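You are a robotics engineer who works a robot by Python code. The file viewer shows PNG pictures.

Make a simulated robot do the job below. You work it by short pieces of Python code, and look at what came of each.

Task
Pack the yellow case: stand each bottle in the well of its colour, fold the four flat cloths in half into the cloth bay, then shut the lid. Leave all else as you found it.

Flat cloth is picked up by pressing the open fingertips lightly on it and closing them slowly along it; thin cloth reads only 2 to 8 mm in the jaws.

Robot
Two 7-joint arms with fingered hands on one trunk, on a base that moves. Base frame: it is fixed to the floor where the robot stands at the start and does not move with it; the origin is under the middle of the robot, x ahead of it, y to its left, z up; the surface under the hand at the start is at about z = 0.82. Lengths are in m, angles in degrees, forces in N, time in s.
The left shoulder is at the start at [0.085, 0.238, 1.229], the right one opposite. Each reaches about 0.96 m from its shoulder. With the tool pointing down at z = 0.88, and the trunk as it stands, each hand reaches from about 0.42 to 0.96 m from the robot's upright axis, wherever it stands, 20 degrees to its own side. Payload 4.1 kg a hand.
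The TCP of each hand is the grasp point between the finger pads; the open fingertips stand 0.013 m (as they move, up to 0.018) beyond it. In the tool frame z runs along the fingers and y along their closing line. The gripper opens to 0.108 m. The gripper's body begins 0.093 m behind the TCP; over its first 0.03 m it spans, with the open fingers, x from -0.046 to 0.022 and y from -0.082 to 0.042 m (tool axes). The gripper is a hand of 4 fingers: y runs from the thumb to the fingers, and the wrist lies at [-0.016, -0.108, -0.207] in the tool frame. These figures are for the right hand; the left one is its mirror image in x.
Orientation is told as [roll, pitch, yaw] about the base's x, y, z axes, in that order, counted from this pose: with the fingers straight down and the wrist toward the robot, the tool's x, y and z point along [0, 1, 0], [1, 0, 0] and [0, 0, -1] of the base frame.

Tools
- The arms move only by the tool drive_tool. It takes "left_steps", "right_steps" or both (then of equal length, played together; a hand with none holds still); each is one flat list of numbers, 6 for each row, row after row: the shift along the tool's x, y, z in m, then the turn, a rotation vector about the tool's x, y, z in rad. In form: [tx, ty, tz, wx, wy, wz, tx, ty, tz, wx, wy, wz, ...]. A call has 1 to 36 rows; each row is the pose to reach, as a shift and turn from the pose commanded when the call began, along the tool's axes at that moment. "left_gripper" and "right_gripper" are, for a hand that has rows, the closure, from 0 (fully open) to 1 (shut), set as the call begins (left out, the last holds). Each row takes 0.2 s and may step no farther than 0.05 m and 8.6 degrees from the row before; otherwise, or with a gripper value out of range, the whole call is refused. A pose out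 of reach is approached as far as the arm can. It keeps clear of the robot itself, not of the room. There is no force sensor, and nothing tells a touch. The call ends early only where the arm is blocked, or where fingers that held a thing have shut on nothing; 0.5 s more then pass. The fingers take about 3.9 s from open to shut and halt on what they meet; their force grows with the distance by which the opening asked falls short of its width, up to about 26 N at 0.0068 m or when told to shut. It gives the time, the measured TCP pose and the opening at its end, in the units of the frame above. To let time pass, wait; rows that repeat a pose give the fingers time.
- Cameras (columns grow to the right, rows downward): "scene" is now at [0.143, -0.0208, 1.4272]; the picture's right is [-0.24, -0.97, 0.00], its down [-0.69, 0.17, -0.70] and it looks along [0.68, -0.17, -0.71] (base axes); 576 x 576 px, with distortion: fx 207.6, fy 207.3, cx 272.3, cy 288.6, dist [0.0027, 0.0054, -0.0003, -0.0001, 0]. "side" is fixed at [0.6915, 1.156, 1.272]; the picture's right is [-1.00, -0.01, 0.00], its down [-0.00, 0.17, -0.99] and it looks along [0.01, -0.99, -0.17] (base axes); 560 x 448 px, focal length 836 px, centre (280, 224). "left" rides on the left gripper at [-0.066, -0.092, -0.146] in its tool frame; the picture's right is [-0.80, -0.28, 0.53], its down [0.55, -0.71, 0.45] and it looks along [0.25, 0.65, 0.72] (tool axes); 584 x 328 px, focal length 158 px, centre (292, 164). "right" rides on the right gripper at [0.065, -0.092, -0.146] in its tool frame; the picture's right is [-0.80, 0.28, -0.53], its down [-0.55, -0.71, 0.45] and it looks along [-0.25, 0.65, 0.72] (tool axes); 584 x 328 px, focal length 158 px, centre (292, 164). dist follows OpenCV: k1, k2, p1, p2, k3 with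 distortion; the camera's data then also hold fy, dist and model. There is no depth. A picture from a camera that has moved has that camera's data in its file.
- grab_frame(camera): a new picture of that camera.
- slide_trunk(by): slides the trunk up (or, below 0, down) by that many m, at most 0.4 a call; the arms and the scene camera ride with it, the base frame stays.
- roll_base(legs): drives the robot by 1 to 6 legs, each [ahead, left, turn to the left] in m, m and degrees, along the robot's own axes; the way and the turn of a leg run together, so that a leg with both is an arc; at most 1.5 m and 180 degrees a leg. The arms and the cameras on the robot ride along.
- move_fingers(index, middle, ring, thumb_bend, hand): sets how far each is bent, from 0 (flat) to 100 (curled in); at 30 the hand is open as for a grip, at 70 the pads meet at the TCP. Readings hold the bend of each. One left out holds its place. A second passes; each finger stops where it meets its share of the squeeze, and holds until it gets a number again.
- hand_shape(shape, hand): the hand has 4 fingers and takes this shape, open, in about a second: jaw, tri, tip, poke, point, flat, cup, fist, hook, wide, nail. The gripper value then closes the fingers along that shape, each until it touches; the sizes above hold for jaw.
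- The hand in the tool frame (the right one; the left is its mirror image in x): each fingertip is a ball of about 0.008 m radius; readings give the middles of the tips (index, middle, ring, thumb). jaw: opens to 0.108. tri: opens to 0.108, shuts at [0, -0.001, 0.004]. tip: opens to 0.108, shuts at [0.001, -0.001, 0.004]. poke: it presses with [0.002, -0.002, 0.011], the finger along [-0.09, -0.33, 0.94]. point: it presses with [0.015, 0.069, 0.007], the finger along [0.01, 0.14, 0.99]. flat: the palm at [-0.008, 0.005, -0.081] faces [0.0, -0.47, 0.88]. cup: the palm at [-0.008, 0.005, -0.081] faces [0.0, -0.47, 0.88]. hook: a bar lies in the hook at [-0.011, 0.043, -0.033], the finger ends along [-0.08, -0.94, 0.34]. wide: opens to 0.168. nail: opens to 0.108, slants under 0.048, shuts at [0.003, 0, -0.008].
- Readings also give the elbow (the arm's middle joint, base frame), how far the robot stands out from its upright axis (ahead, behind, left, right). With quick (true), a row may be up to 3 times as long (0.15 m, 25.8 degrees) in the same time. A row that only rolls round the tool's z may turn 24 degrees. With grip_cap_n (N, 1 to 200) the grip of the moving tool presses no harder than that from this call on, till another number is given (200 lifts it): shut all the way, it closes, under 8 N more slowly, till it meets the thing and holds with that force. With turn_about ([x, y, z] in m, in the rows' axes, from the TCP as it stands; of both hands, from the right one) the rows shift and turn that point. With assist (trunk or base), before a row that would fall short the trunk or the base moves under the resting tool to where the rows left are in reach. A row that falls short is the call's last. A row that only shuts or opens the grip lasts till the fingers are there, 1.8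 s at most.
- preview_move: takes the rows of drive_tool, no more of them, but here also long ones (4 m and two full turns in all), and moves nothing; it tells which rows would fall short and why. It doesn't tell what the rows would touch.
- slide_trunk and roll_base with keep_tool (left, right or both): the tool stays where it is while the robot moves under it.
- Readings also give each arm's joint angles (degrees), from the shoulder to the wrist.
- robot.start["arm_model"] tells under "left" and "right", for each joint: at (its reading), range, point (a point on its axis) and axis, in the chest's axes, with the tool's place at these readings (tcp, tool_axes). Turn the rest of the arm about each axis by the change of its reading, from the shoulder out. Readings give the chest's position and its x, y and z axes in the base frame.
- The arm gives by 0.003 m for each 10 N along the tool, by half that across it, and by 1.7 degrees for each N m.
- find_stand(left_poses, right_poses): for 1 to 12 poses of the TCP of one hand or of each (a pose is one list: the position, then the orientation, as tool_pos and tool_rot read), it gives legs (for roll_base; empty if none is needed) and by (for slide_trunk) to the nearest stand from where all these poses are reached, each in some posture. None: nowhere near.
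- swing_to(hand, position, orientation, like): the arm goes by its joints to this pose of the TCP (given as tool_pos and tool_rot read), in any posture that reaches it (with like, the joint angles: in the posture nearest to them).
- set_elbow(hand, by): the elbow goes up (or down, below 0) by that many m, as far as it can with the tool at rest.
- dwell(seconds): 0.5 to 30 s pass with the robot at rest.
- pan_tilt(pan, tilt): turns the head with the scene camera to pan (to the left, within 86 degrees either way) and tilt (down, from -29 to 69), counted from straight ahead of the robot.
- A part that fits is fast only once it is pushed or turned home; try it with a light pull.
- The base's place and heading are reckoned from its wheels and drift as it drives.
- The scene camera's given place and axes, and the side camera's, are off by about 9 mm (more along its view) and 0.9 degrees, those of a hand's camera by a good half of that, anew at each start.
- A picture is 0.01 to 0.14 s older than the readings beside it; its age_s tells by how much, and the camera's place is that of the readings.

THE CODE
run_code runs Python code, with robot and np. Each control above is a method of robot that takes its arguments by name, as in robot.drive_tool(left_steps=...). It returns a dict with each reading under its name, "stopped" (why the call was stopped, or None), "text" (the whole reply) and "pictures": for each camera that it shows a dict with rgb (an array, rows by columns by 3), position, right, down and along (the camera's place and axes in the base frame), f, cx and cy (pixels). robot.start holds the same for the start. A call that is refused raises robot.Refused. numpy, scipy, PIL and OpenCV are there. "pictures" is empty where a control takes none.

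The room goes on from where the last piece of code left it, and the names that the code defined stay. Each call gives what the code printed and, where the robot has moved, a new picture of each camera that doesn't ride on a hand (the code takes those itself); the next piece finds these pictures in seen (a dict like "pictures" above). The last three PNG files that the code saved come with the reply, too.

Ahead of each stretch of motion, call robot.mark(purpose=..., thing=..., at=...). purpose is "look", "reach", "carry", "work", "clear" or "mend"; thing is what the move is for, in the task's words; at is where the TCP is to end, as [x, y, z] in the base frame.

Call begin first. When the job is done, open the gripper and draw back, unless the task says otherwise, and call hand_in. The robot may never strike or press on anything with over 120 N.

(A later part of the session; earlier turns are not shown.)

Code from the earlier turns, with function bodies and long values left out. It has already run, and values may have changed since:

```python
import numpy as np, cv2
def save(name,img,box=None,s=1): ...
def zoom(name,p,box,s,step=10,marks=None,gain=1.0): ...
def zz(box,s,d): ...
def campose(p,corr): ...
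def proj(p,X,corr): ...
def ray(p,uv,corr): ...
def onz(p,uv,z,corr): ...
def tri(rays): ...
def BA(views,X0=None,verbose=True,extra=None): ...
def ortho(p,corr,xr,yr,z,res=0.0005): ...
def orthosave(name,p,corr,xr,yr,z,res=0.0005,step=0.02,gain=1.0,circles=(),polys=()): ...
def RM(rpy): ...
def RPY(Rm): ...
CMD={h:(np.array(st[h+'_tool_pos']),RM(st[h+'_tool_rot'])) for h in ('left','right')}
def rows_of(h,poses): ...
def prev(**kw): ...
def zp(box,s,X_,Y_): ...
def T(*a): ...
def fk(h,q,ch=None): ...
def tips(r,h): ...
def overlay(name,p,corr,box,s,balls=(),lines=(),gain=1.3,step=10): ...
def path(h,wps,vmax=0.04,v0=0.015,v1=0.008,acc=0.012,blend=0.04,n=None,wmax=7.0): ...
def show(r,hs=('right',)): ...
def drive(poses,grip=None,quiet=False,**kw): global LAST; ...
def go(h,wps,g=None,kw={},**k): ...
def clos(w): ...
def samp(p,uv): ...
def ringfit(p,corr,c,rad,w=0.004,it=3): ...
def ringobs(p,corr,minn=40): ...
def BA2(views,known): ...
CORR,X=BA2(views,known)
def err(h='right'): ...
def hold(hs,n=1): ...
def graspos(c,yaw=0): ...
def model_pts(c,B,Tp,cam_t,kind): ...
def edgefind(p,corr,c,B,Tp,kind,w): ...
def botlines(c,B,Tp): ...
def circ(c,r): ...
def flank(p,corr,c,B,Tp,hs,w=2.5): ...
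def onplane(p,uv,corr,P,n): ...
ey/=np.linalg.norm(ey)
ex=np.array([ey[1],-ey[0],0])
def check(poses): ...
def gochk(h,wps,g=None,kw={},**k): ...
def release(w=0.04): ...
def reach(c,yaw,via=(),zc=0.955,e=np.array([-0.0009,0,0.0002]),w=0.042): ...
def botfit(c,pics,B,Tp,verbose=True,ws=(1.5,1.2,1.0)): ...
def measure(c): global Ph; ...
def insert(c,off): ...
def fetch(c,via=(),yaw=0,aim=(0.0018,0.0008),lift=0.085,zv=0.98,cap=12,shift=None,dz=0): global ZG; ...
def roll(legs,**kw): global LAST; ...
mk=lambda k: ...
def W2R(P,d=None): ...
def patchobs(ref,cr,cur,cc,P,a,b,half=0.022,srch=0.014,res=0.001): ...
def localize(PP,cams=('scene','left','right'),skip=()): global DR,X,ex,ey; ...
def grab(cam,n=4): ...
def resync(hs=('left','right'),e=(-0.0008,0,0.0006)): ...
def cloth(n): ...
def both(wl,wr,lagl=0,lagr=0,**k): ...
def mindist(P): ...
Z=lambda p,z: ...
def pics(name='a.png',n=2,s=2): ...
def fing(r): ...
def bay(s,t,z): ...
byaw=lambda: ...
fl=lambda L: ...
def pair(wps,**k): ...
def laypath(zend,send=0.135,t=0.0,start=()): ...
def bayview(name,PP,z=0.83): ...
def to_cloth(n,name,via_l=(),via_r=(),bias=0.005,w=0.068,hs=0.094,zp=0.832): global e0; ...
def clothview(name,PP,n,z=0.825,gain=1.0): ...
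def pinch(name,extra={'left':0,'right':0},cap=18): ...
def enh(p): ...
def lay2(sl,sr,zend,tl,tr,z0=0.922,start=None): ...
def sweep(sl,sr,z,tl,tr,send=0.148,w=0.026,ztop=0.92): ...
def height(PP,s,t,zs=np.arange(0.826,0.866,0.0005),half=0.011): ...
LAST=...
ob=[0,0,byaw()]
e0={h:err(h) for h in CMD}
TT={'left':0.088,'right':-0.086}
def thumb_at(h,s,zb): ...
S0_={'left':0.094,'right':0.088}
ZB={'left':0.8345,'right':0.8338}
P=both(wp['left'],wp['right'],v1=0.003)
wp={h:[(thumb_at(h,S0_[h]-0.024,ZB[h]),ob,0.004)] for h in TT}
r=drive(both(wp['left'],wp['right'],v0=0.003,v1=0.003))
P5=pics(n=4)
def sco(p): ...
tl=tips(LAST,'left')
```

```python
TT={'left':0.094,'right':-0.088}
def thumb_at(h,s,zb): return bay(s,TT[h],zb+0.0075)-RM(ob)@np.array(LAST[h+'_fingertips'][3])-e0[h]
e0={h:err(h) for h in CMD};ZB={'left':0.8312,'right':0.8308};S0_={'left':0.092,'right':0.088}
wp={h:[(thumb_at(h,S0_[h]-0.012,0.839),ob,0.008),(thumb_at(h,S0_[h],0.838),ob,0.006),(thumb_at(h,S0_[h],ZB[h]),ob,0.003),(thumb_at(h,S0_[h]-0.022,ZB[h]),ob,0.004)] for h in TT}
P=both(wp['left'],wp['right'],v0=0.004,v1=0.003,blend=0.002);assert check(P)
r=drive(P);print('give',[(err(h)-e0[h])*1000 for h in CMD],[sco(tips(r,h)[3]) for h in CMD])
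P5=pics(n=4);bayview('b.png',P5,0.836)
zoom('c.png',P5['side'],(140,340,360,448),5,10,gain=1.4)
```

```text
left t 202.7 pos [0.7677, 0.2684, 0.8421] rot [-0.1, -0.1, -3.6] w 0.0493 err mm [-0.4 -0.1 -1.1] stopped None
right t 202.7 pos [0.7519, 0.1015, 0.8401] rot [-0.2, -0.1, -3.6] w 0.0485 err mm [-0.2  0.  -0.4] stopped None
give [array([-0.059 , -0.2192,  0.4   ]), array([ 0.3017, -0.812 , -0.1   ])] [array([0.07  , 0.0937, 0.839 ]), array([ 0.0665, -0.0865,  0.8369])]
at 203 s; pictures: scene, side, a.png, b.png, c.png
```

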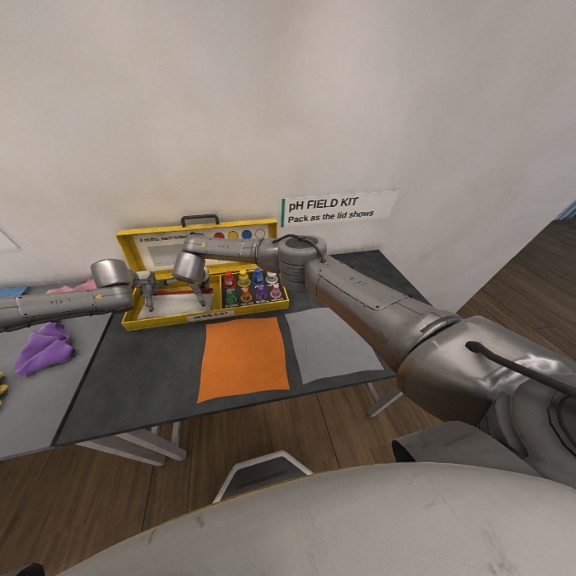

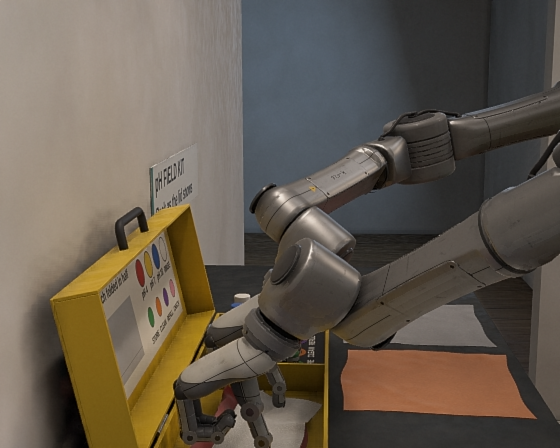

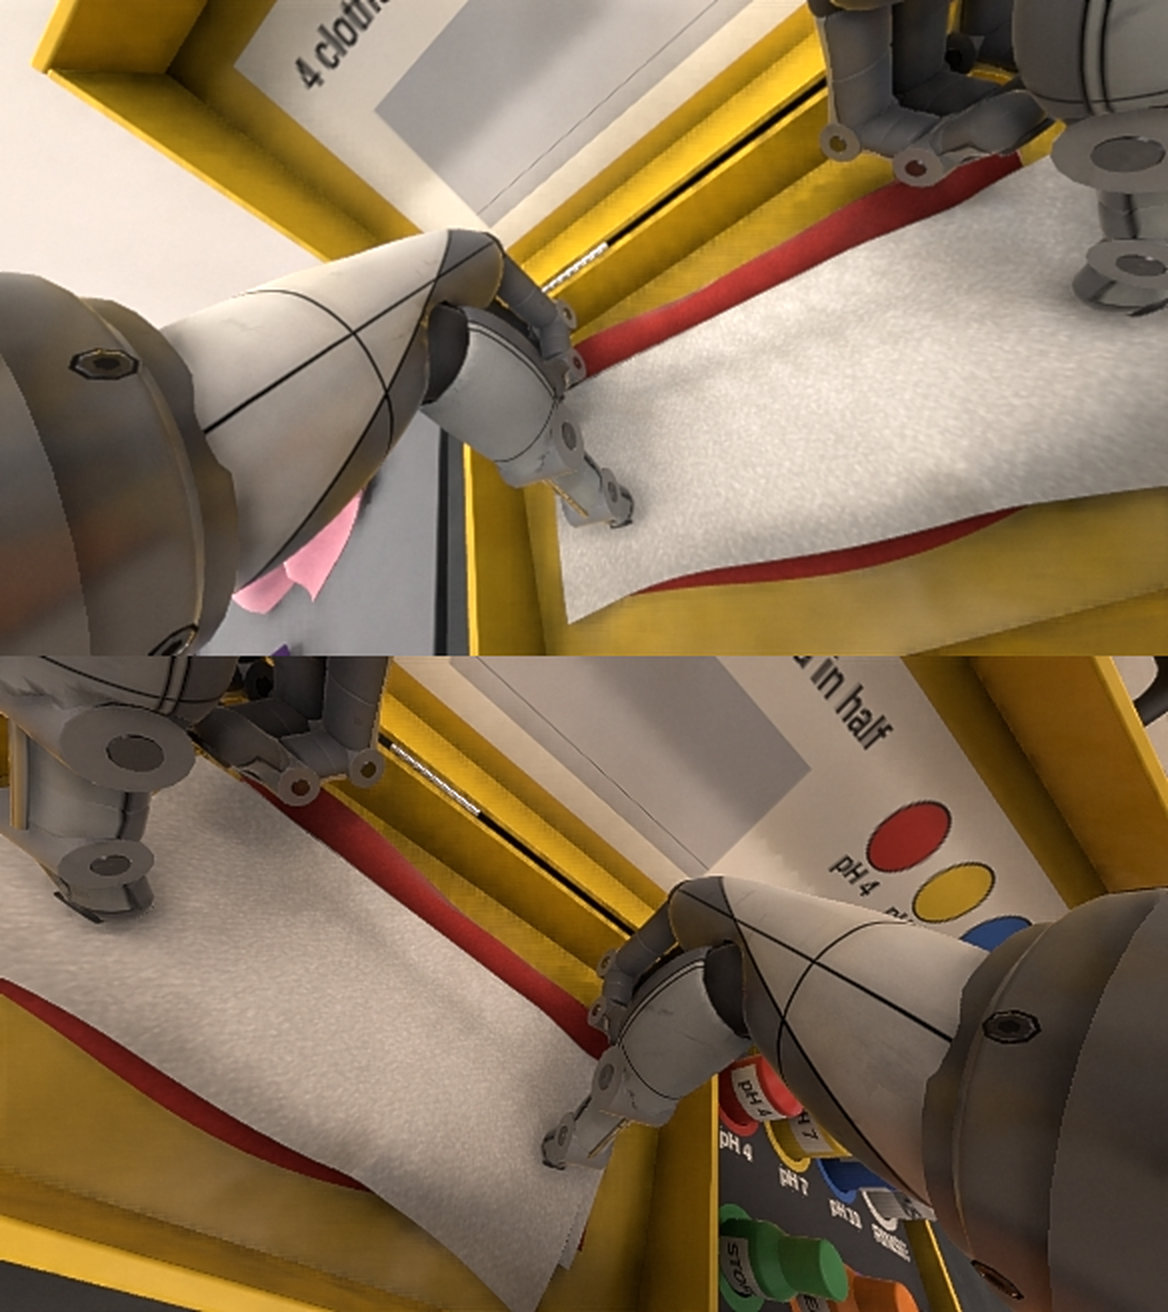

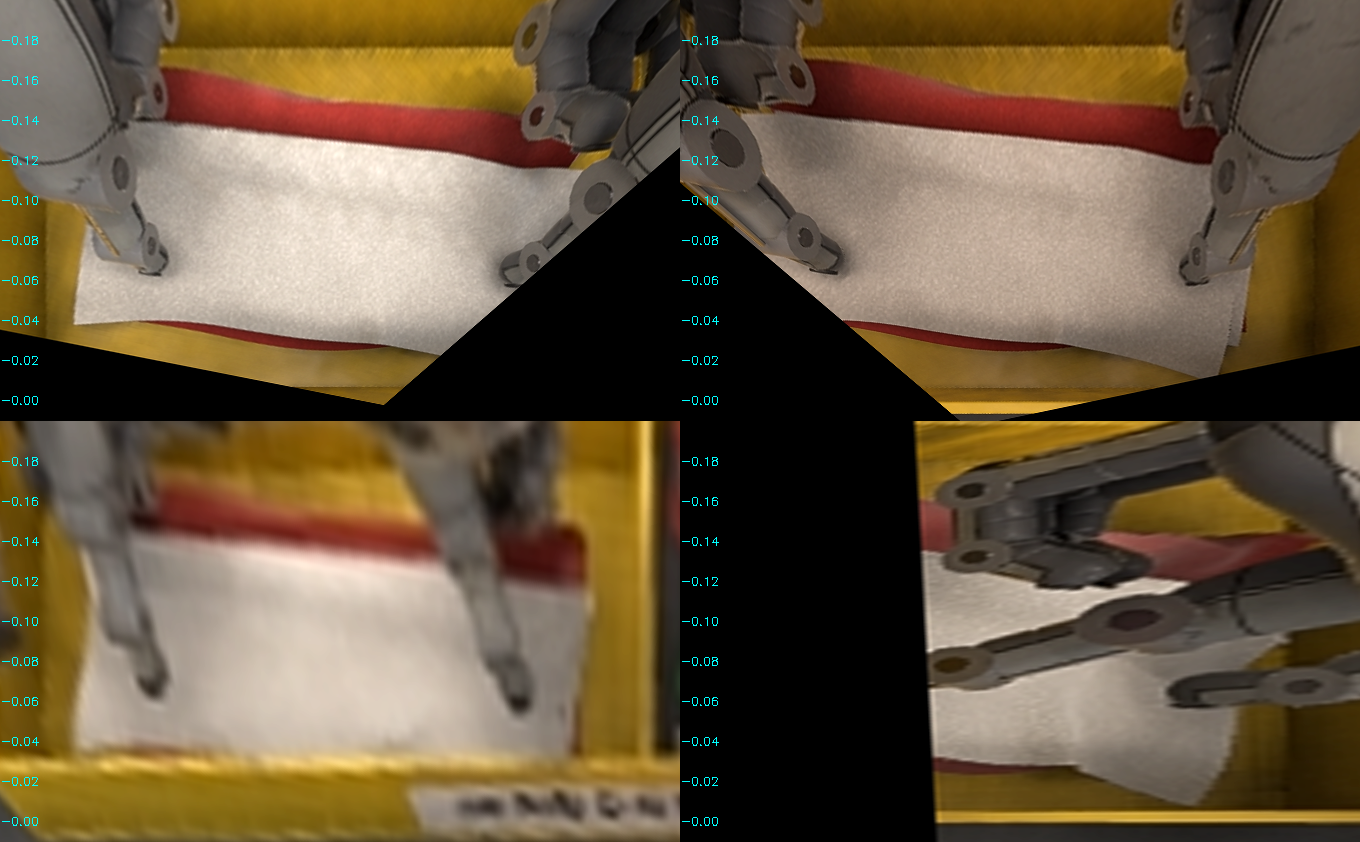

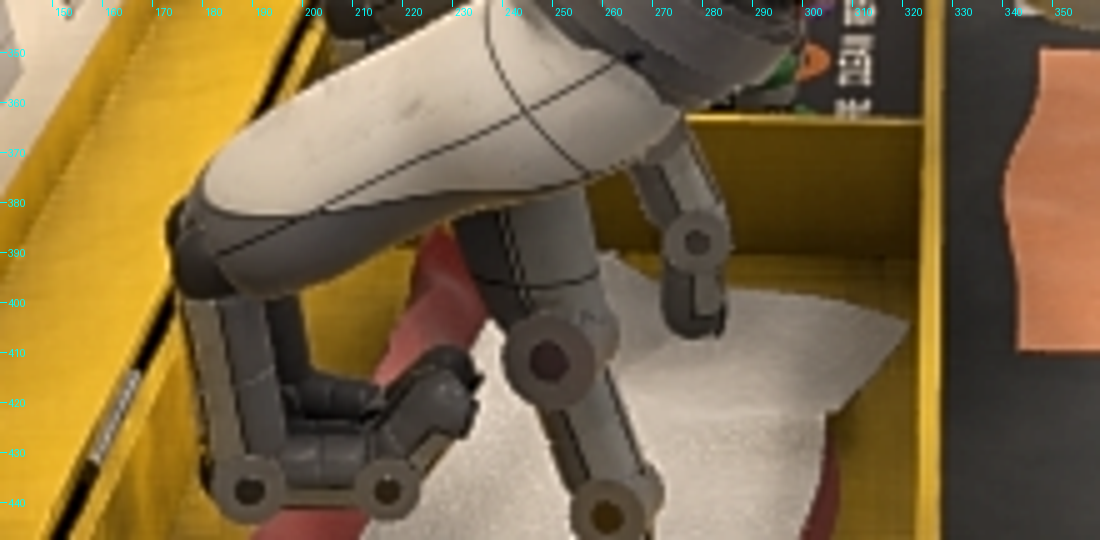

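```python
TH={h:np.array(LAST[h+'_fingertips'][3]) for h in CMD};e0={h:err(h) for h in CMD}
def thumb_at(h,s,zb,pit=0): return (bay(s,TT[h],zb+0.0075)-RM([0,pit,byaw()])@TH[h]-e0[h],[0,pit,byaw()])
TT={'left':0.0937,'right':-0.0865};ZB={'left':0.8293,'right':0.8294}
P=both([thumb_at('left',0.069,ZB['left'],-4)+(0.002,),thumb_at('left',0.069,ZB['left'],-7),thumb_at('left',0.09,ZB['left'],-12)+(0.004,)],
       [thumb_at('right',0.088,ZB['right'],-7)+(0.004,),thumb_at('right',0.109,ZB['right'],-12)+(0.004,)],v0=0.002,v1=0.003,blend=0.001,vmax=0.004,wmax=1.5)
assert check(P);print(len(P['left']))
r=drive(P);print('give',[(err(h)-e0[h])*1000 for h in CMD],[sco(tips(r,h)[3]) for h in CMD])
P5=pics(n=4);bayview('b.png',P5,0.836)
zoom('c.png',P5['side'],(140,340,360,448),5,10,gain=1.4)
```

```text
13
left t 205.7 pos [0.7857, 0.2678, 0.8513] rot [-0.2, -12.1, -3.5] w 0.0492 err mm [-0.6  0.5 -1.3] stopped None
right t 205.7 pos [0.792, 0.0992, 0.8513] rot [-0.1, -11.7, -3.6] w 0.0491 err mm [-0.7  0.5 -0.4] stopped None
give [array([-0.1443,  0.6395, -0.1815]), array([-0.5126,  0.4098, -0.0466])] [array([0.0898, 0.0942, 0.8365]), array([ 0.1068, -0.0875,  0.8381])]
at 206 s; pictures: scene, side, a.png, b.png, c.png
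```

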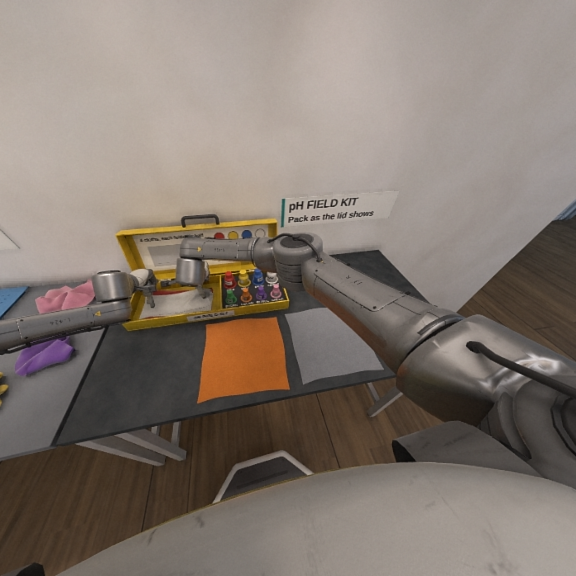

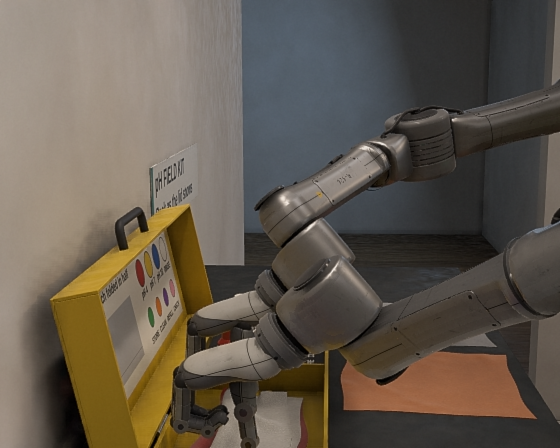

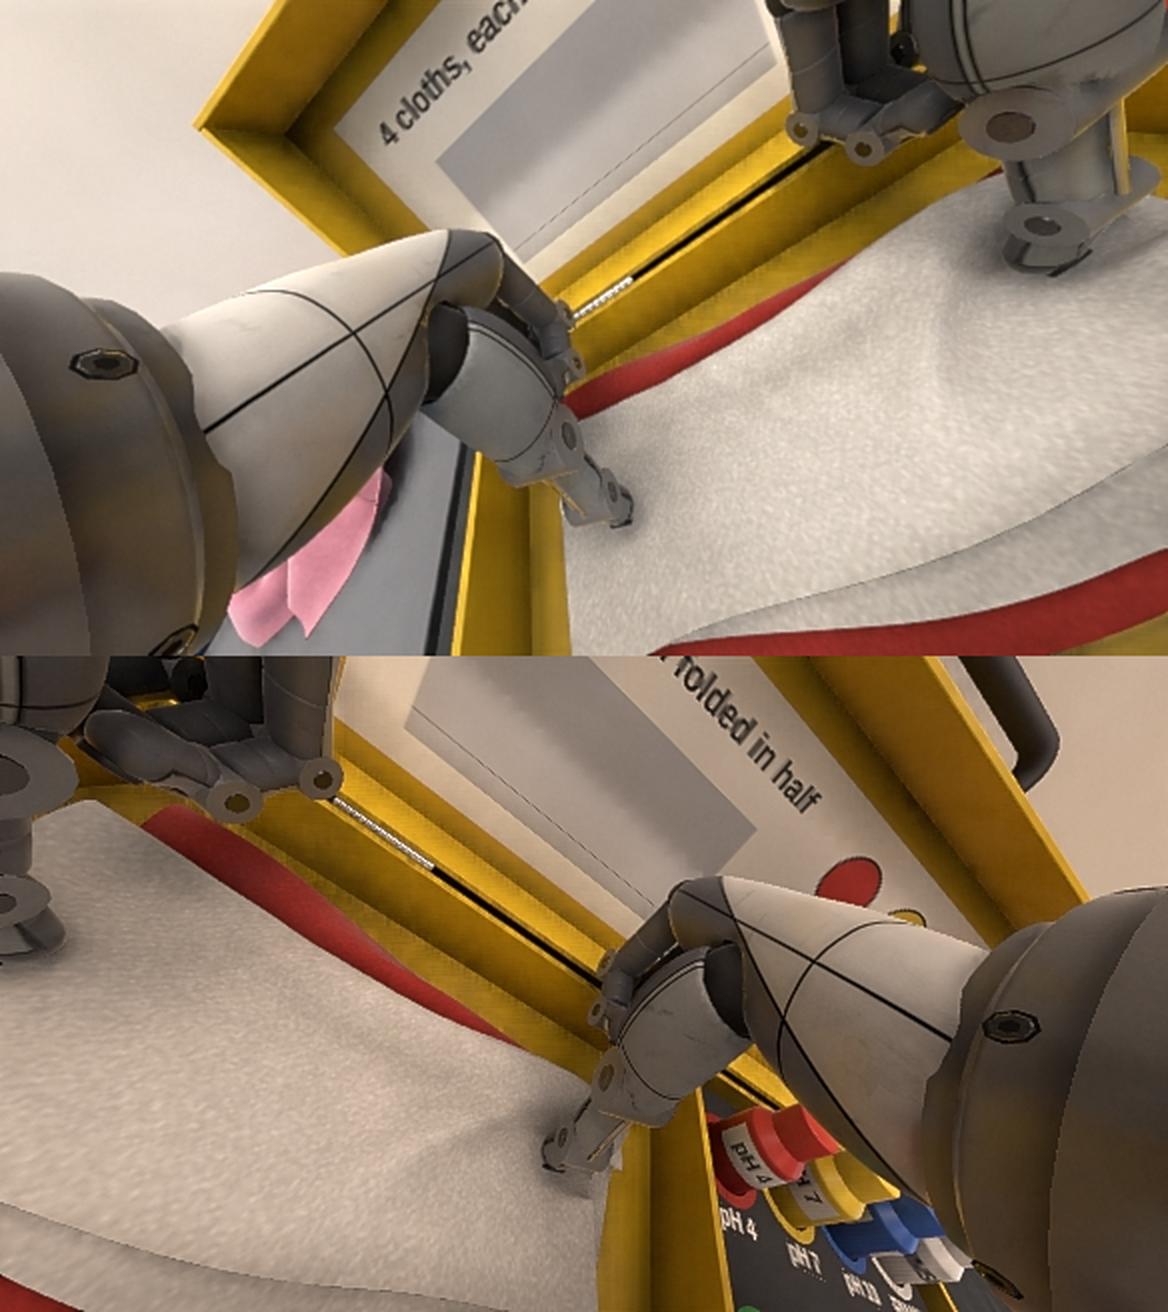

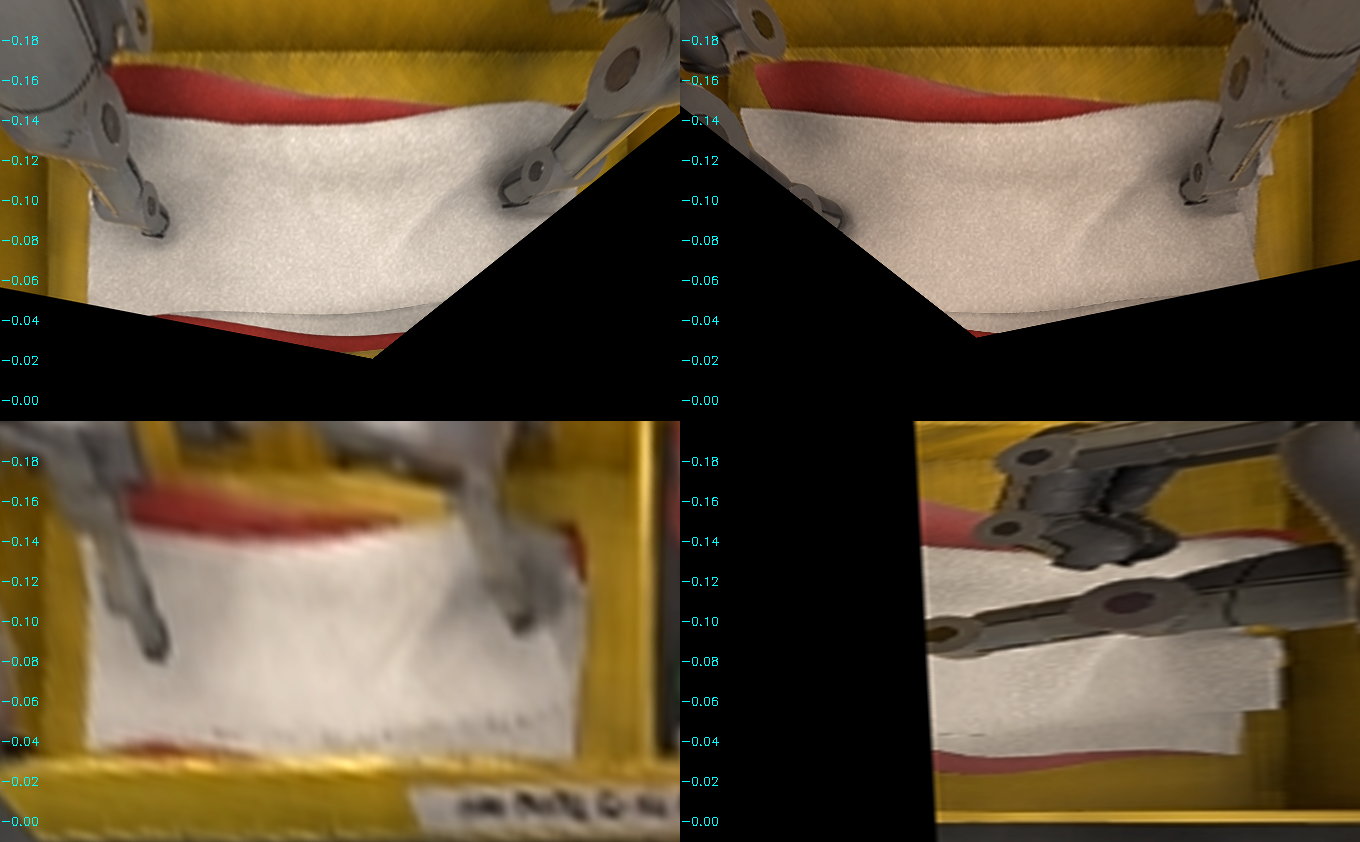

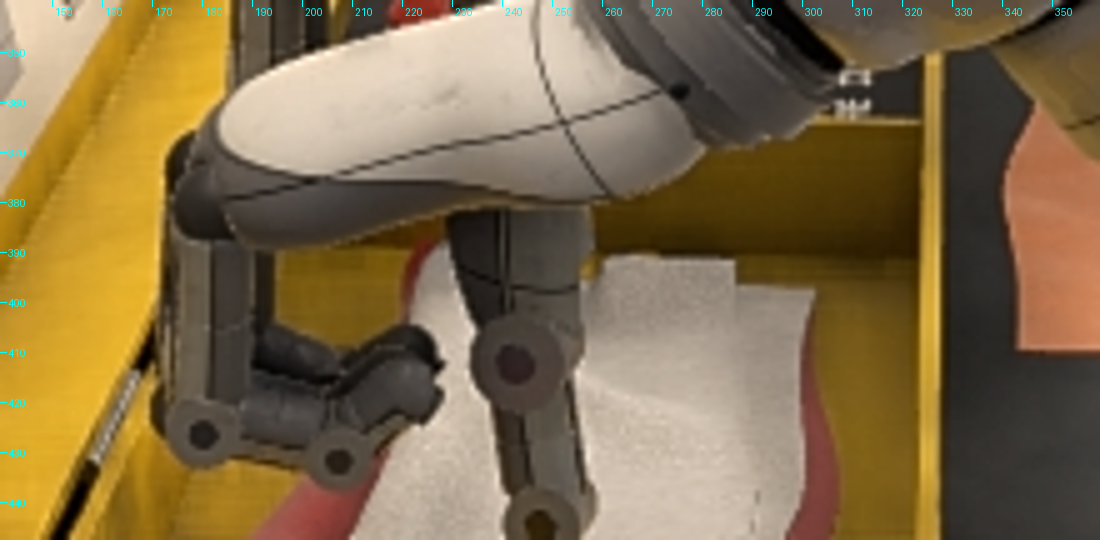

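```python
P=path('left',[thumb_at('left',0.09,0.8275,-12)+(0.002,),thumb_at('left',0.107,0.8275,-12)+(0.003,)],v0=0.002,v1=0.003,blend=0.0005,vmax=0.003)
r=drive({'left':P});print('give',[(err(h)-e0[h])*1000 for h in CMD],[sco(tips(r,h)[3]) for h in CMD])
P5=pics(n=4);bayview('b.png',P5,0.836)
```

```text
left t 207.3 pos [0.8023, 0.266, 0.8499] rot [-0.2, -11.9, -3.5] w 0.0494 err mm [-0.9 -0.2 -0.9] stopped None
give [array([-0.5096, -0.0741,  0.2185]), array([-0.8126,  0.4098,  0.0534])] [array([0.1055, 0.0941, 0.8363]), array([ 0.1065, -0.0875,  0.8382])]
at 207 s; pictures: scene, side, a.png, b.png
```

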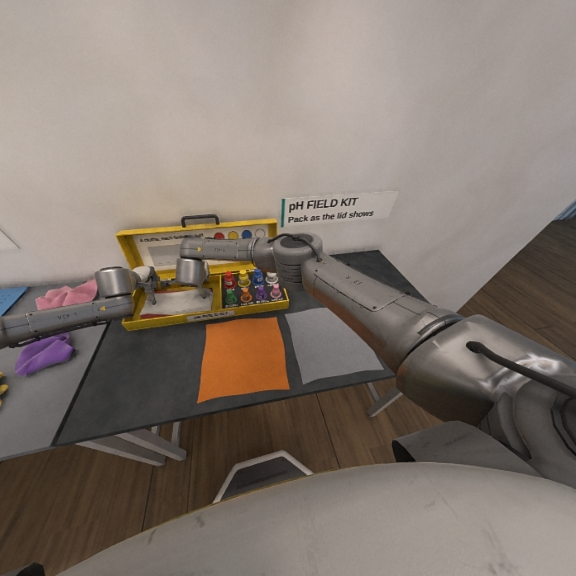

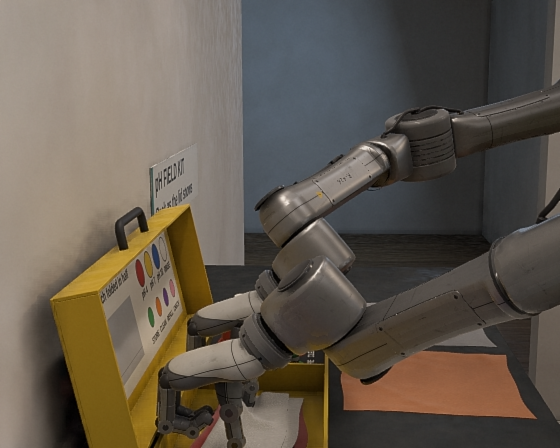

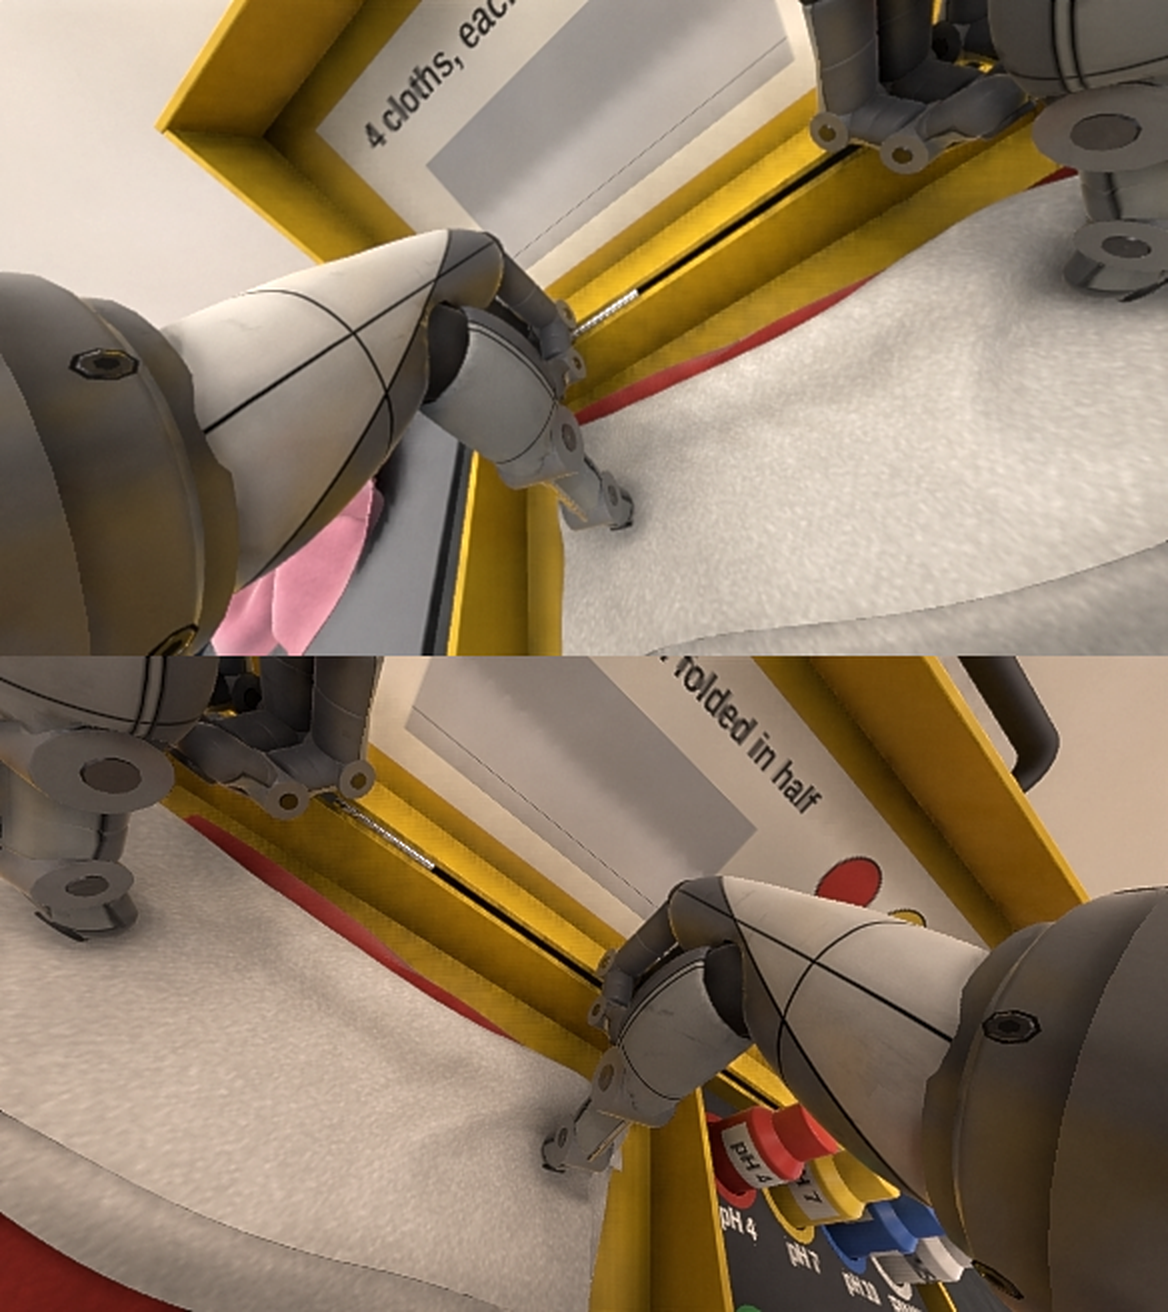

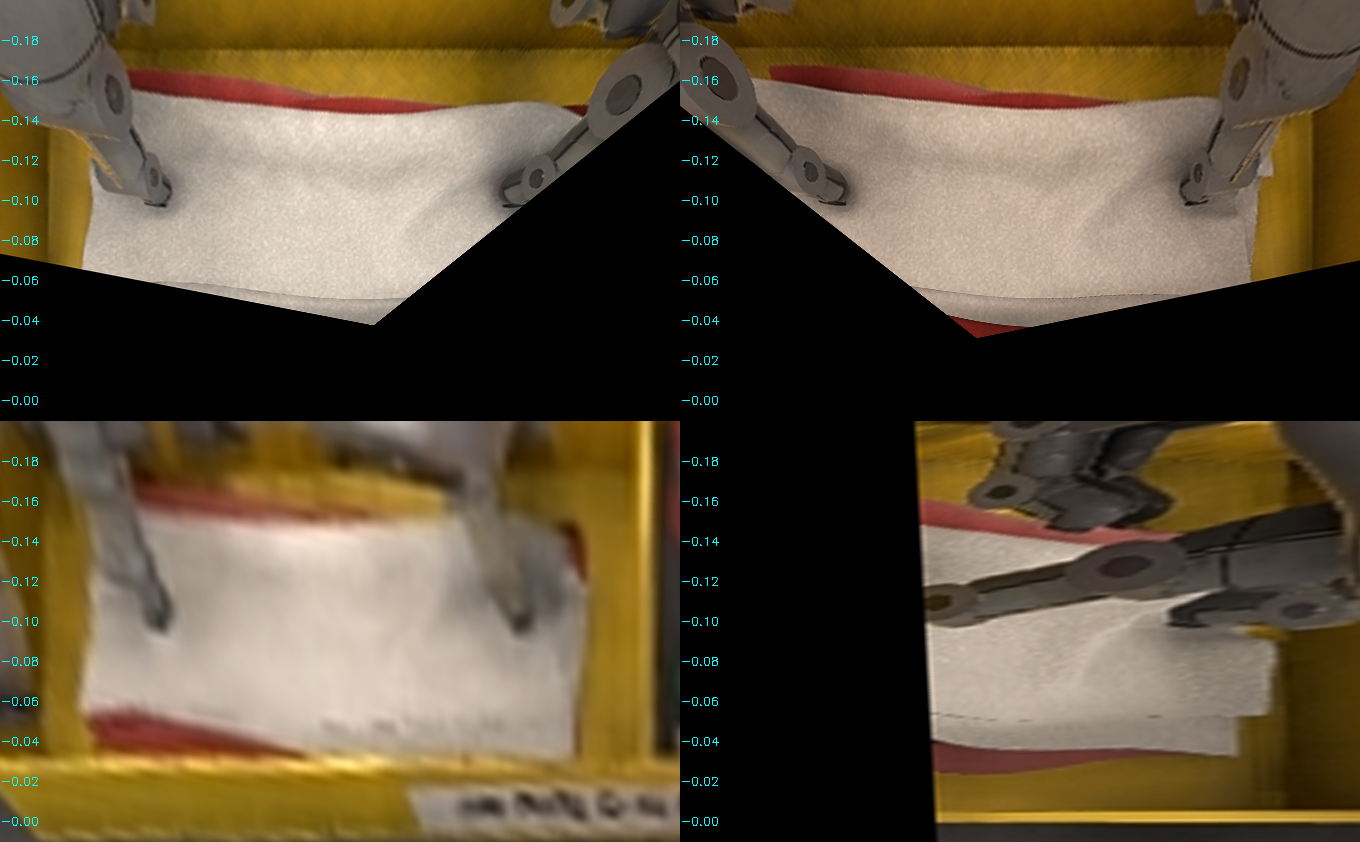

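```python
import inspect
PP=pics('a.png')
bayview('b.png',PP,0.835)
save('c.png',PP['scene']['rgb'],None,2)
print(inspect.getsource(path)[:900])
print(cloth('o'),cloth('g'))
print({k:v for k,v in X.items() if k.startswith('t_o') or k.startswith('t_g')})
```

```text
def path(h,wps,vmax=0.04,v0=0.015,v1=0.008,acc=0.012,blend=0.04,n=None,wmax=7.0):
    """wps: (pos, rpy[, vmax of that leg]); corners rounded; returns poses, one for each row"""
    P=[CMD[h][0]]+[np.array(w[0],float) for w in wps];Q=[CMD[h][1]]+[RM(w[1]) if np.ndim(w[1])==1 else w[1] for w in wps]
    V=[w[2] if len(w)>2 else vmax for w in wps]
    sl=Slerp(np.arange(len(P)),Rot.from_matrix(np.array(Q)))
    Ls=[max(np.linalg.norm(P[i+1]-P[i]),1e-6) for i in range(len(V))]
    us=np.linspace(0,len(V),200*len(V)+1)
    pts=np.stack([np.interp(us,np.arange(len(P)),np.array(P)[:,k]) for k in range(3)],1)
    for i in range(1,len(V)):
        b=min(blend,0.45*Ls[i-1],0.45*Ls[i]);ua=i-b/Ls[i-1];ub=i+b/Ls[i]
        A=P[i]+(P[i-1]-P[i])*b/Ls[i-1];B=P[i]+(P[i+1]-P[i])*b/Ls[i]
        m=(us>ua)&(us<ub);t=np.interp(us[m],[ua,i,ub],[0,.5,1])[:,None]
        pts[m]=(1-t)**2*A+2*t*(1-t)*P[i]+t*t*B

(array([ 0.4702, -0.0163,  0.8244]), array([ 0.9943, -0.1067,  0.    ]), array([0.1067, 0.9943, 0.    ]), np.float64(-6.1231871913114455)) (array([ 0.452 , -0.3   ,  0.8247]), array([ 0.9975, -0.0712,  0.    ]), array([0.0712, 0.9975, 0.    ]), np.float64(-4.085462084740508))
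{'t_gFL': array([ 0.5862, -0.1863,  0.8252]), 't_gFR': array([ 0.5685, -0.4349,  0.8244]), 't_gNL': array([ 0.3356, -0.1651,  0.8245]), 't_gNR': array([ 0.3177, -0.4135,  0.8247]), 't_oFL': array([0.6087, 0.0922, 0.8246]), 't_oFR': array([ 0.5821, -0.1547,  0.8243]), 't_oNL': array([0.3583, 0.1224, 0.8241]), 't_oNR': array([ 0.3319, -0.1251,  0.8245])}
at 207 s; pictures: a.png, b.png, c.png
```

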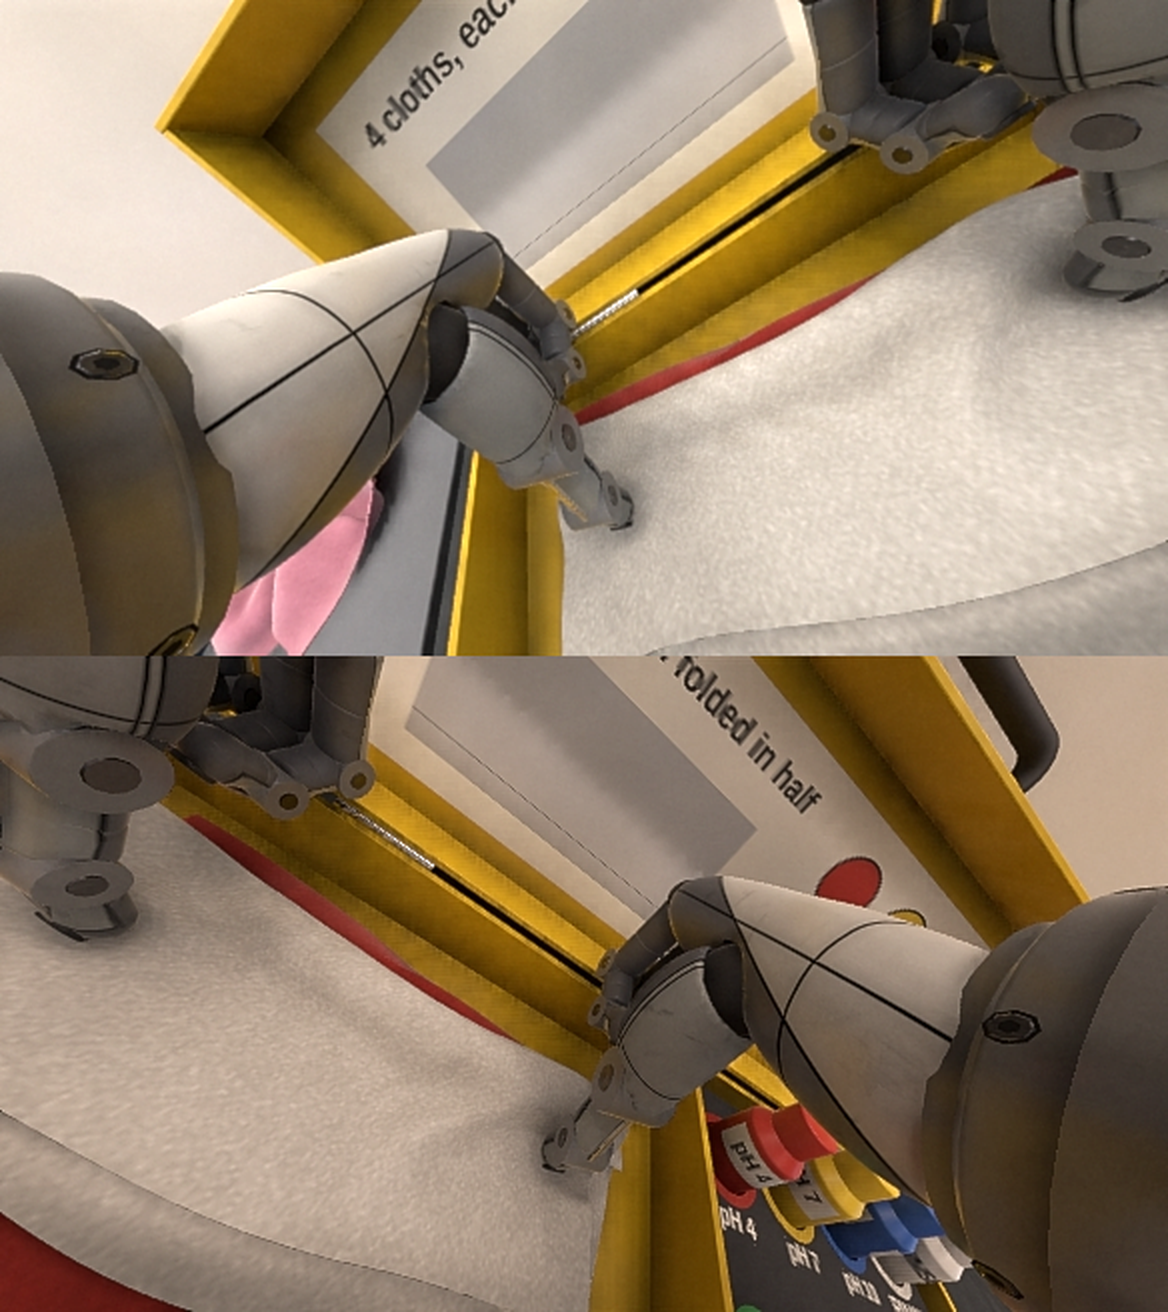

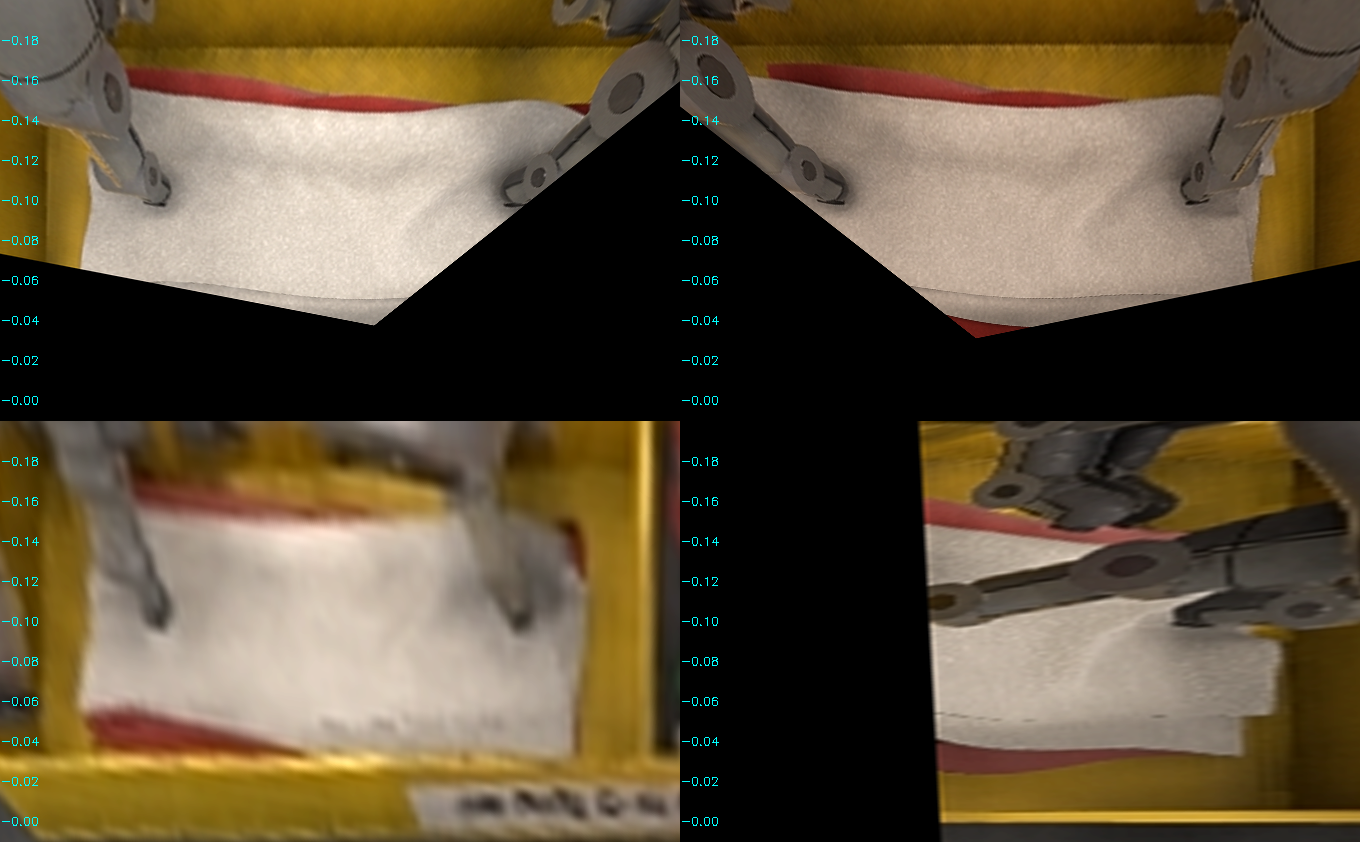

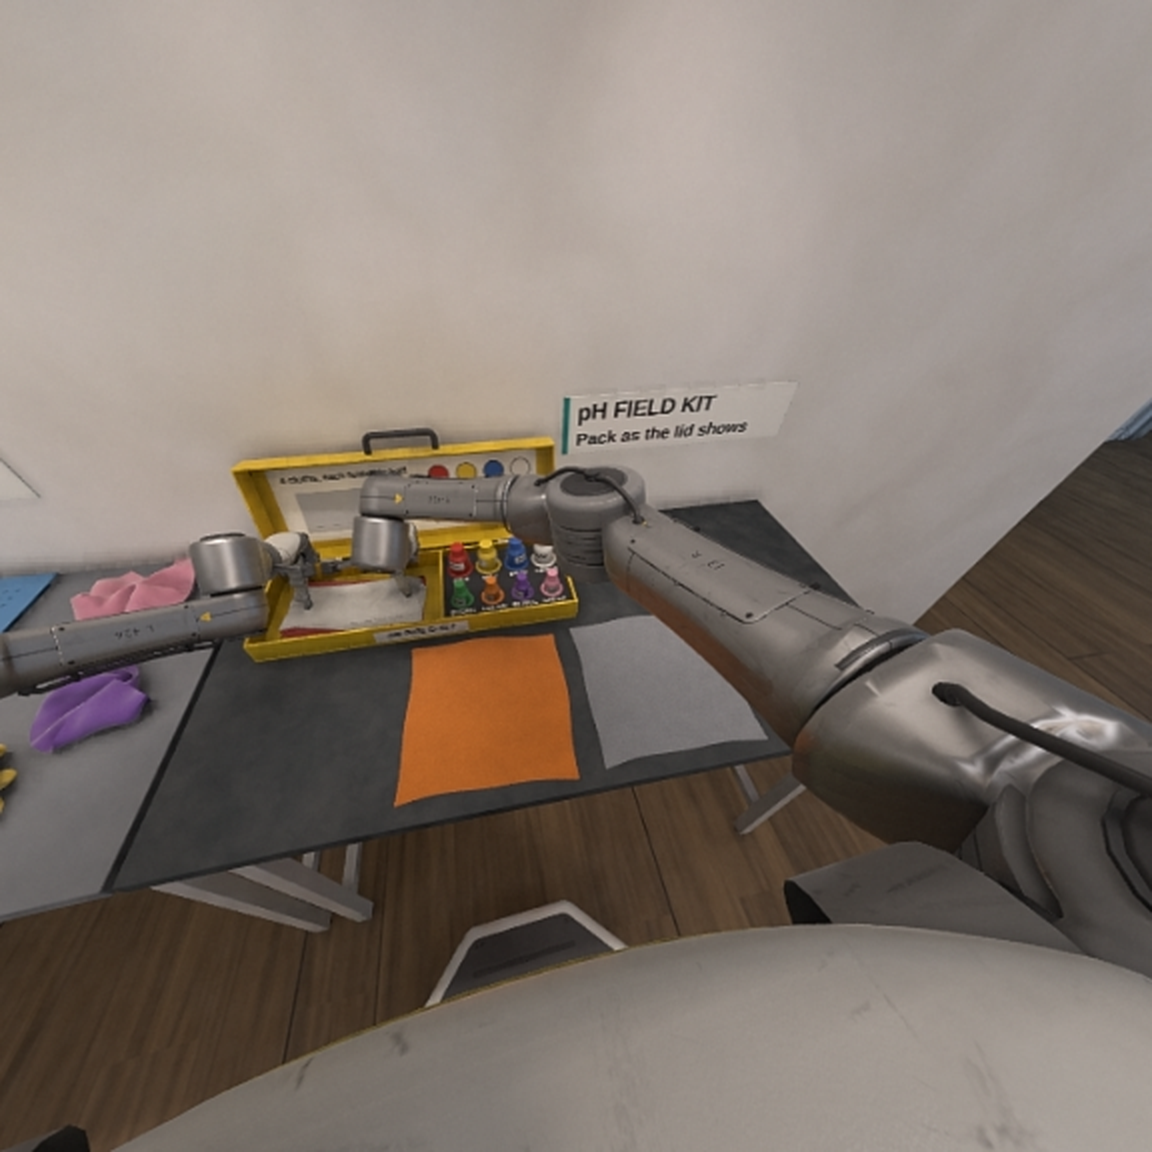

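```python
by=byaw()
wp={}
for h in CMD:
    p=CMD[h][0];s=sco(p)
    wp[h]=[(bay(s[0],s[1],p[2]+0.022),[0,-12,by],0.012),(bay(0.085,s[1]*1.05-0.015,0.935),[0,-6,by],0.03)]
P=both(wp['left'],wp['right'],v0=0.005,v1=0.02,blend=0.02)
print(len(P['left']));assert check(P)
robot.mark(purpose='clear',thing='white cloth',at=list(map(float,P['right'][-1][0])))
r=drive(P)
PP=pics('a.png');bayview('b.png',PP,0.835)
```

```text
6
left t 209.7 pos [0.7243, 0.2605, 0.9346] rot [0.0, -5.9, -3.9] w 0.049 err mm [-1.4 -0.  -0.4] stopped None
right t 209.7 pos [0.7127, 0.0844, 0.9346] rot [0.1, -6.1, -3.6] w 0.049 err mm [-1.7 -0.3 -0.4] stopped None
at 210 s; pictures: scene, side, a.png, b.png
```

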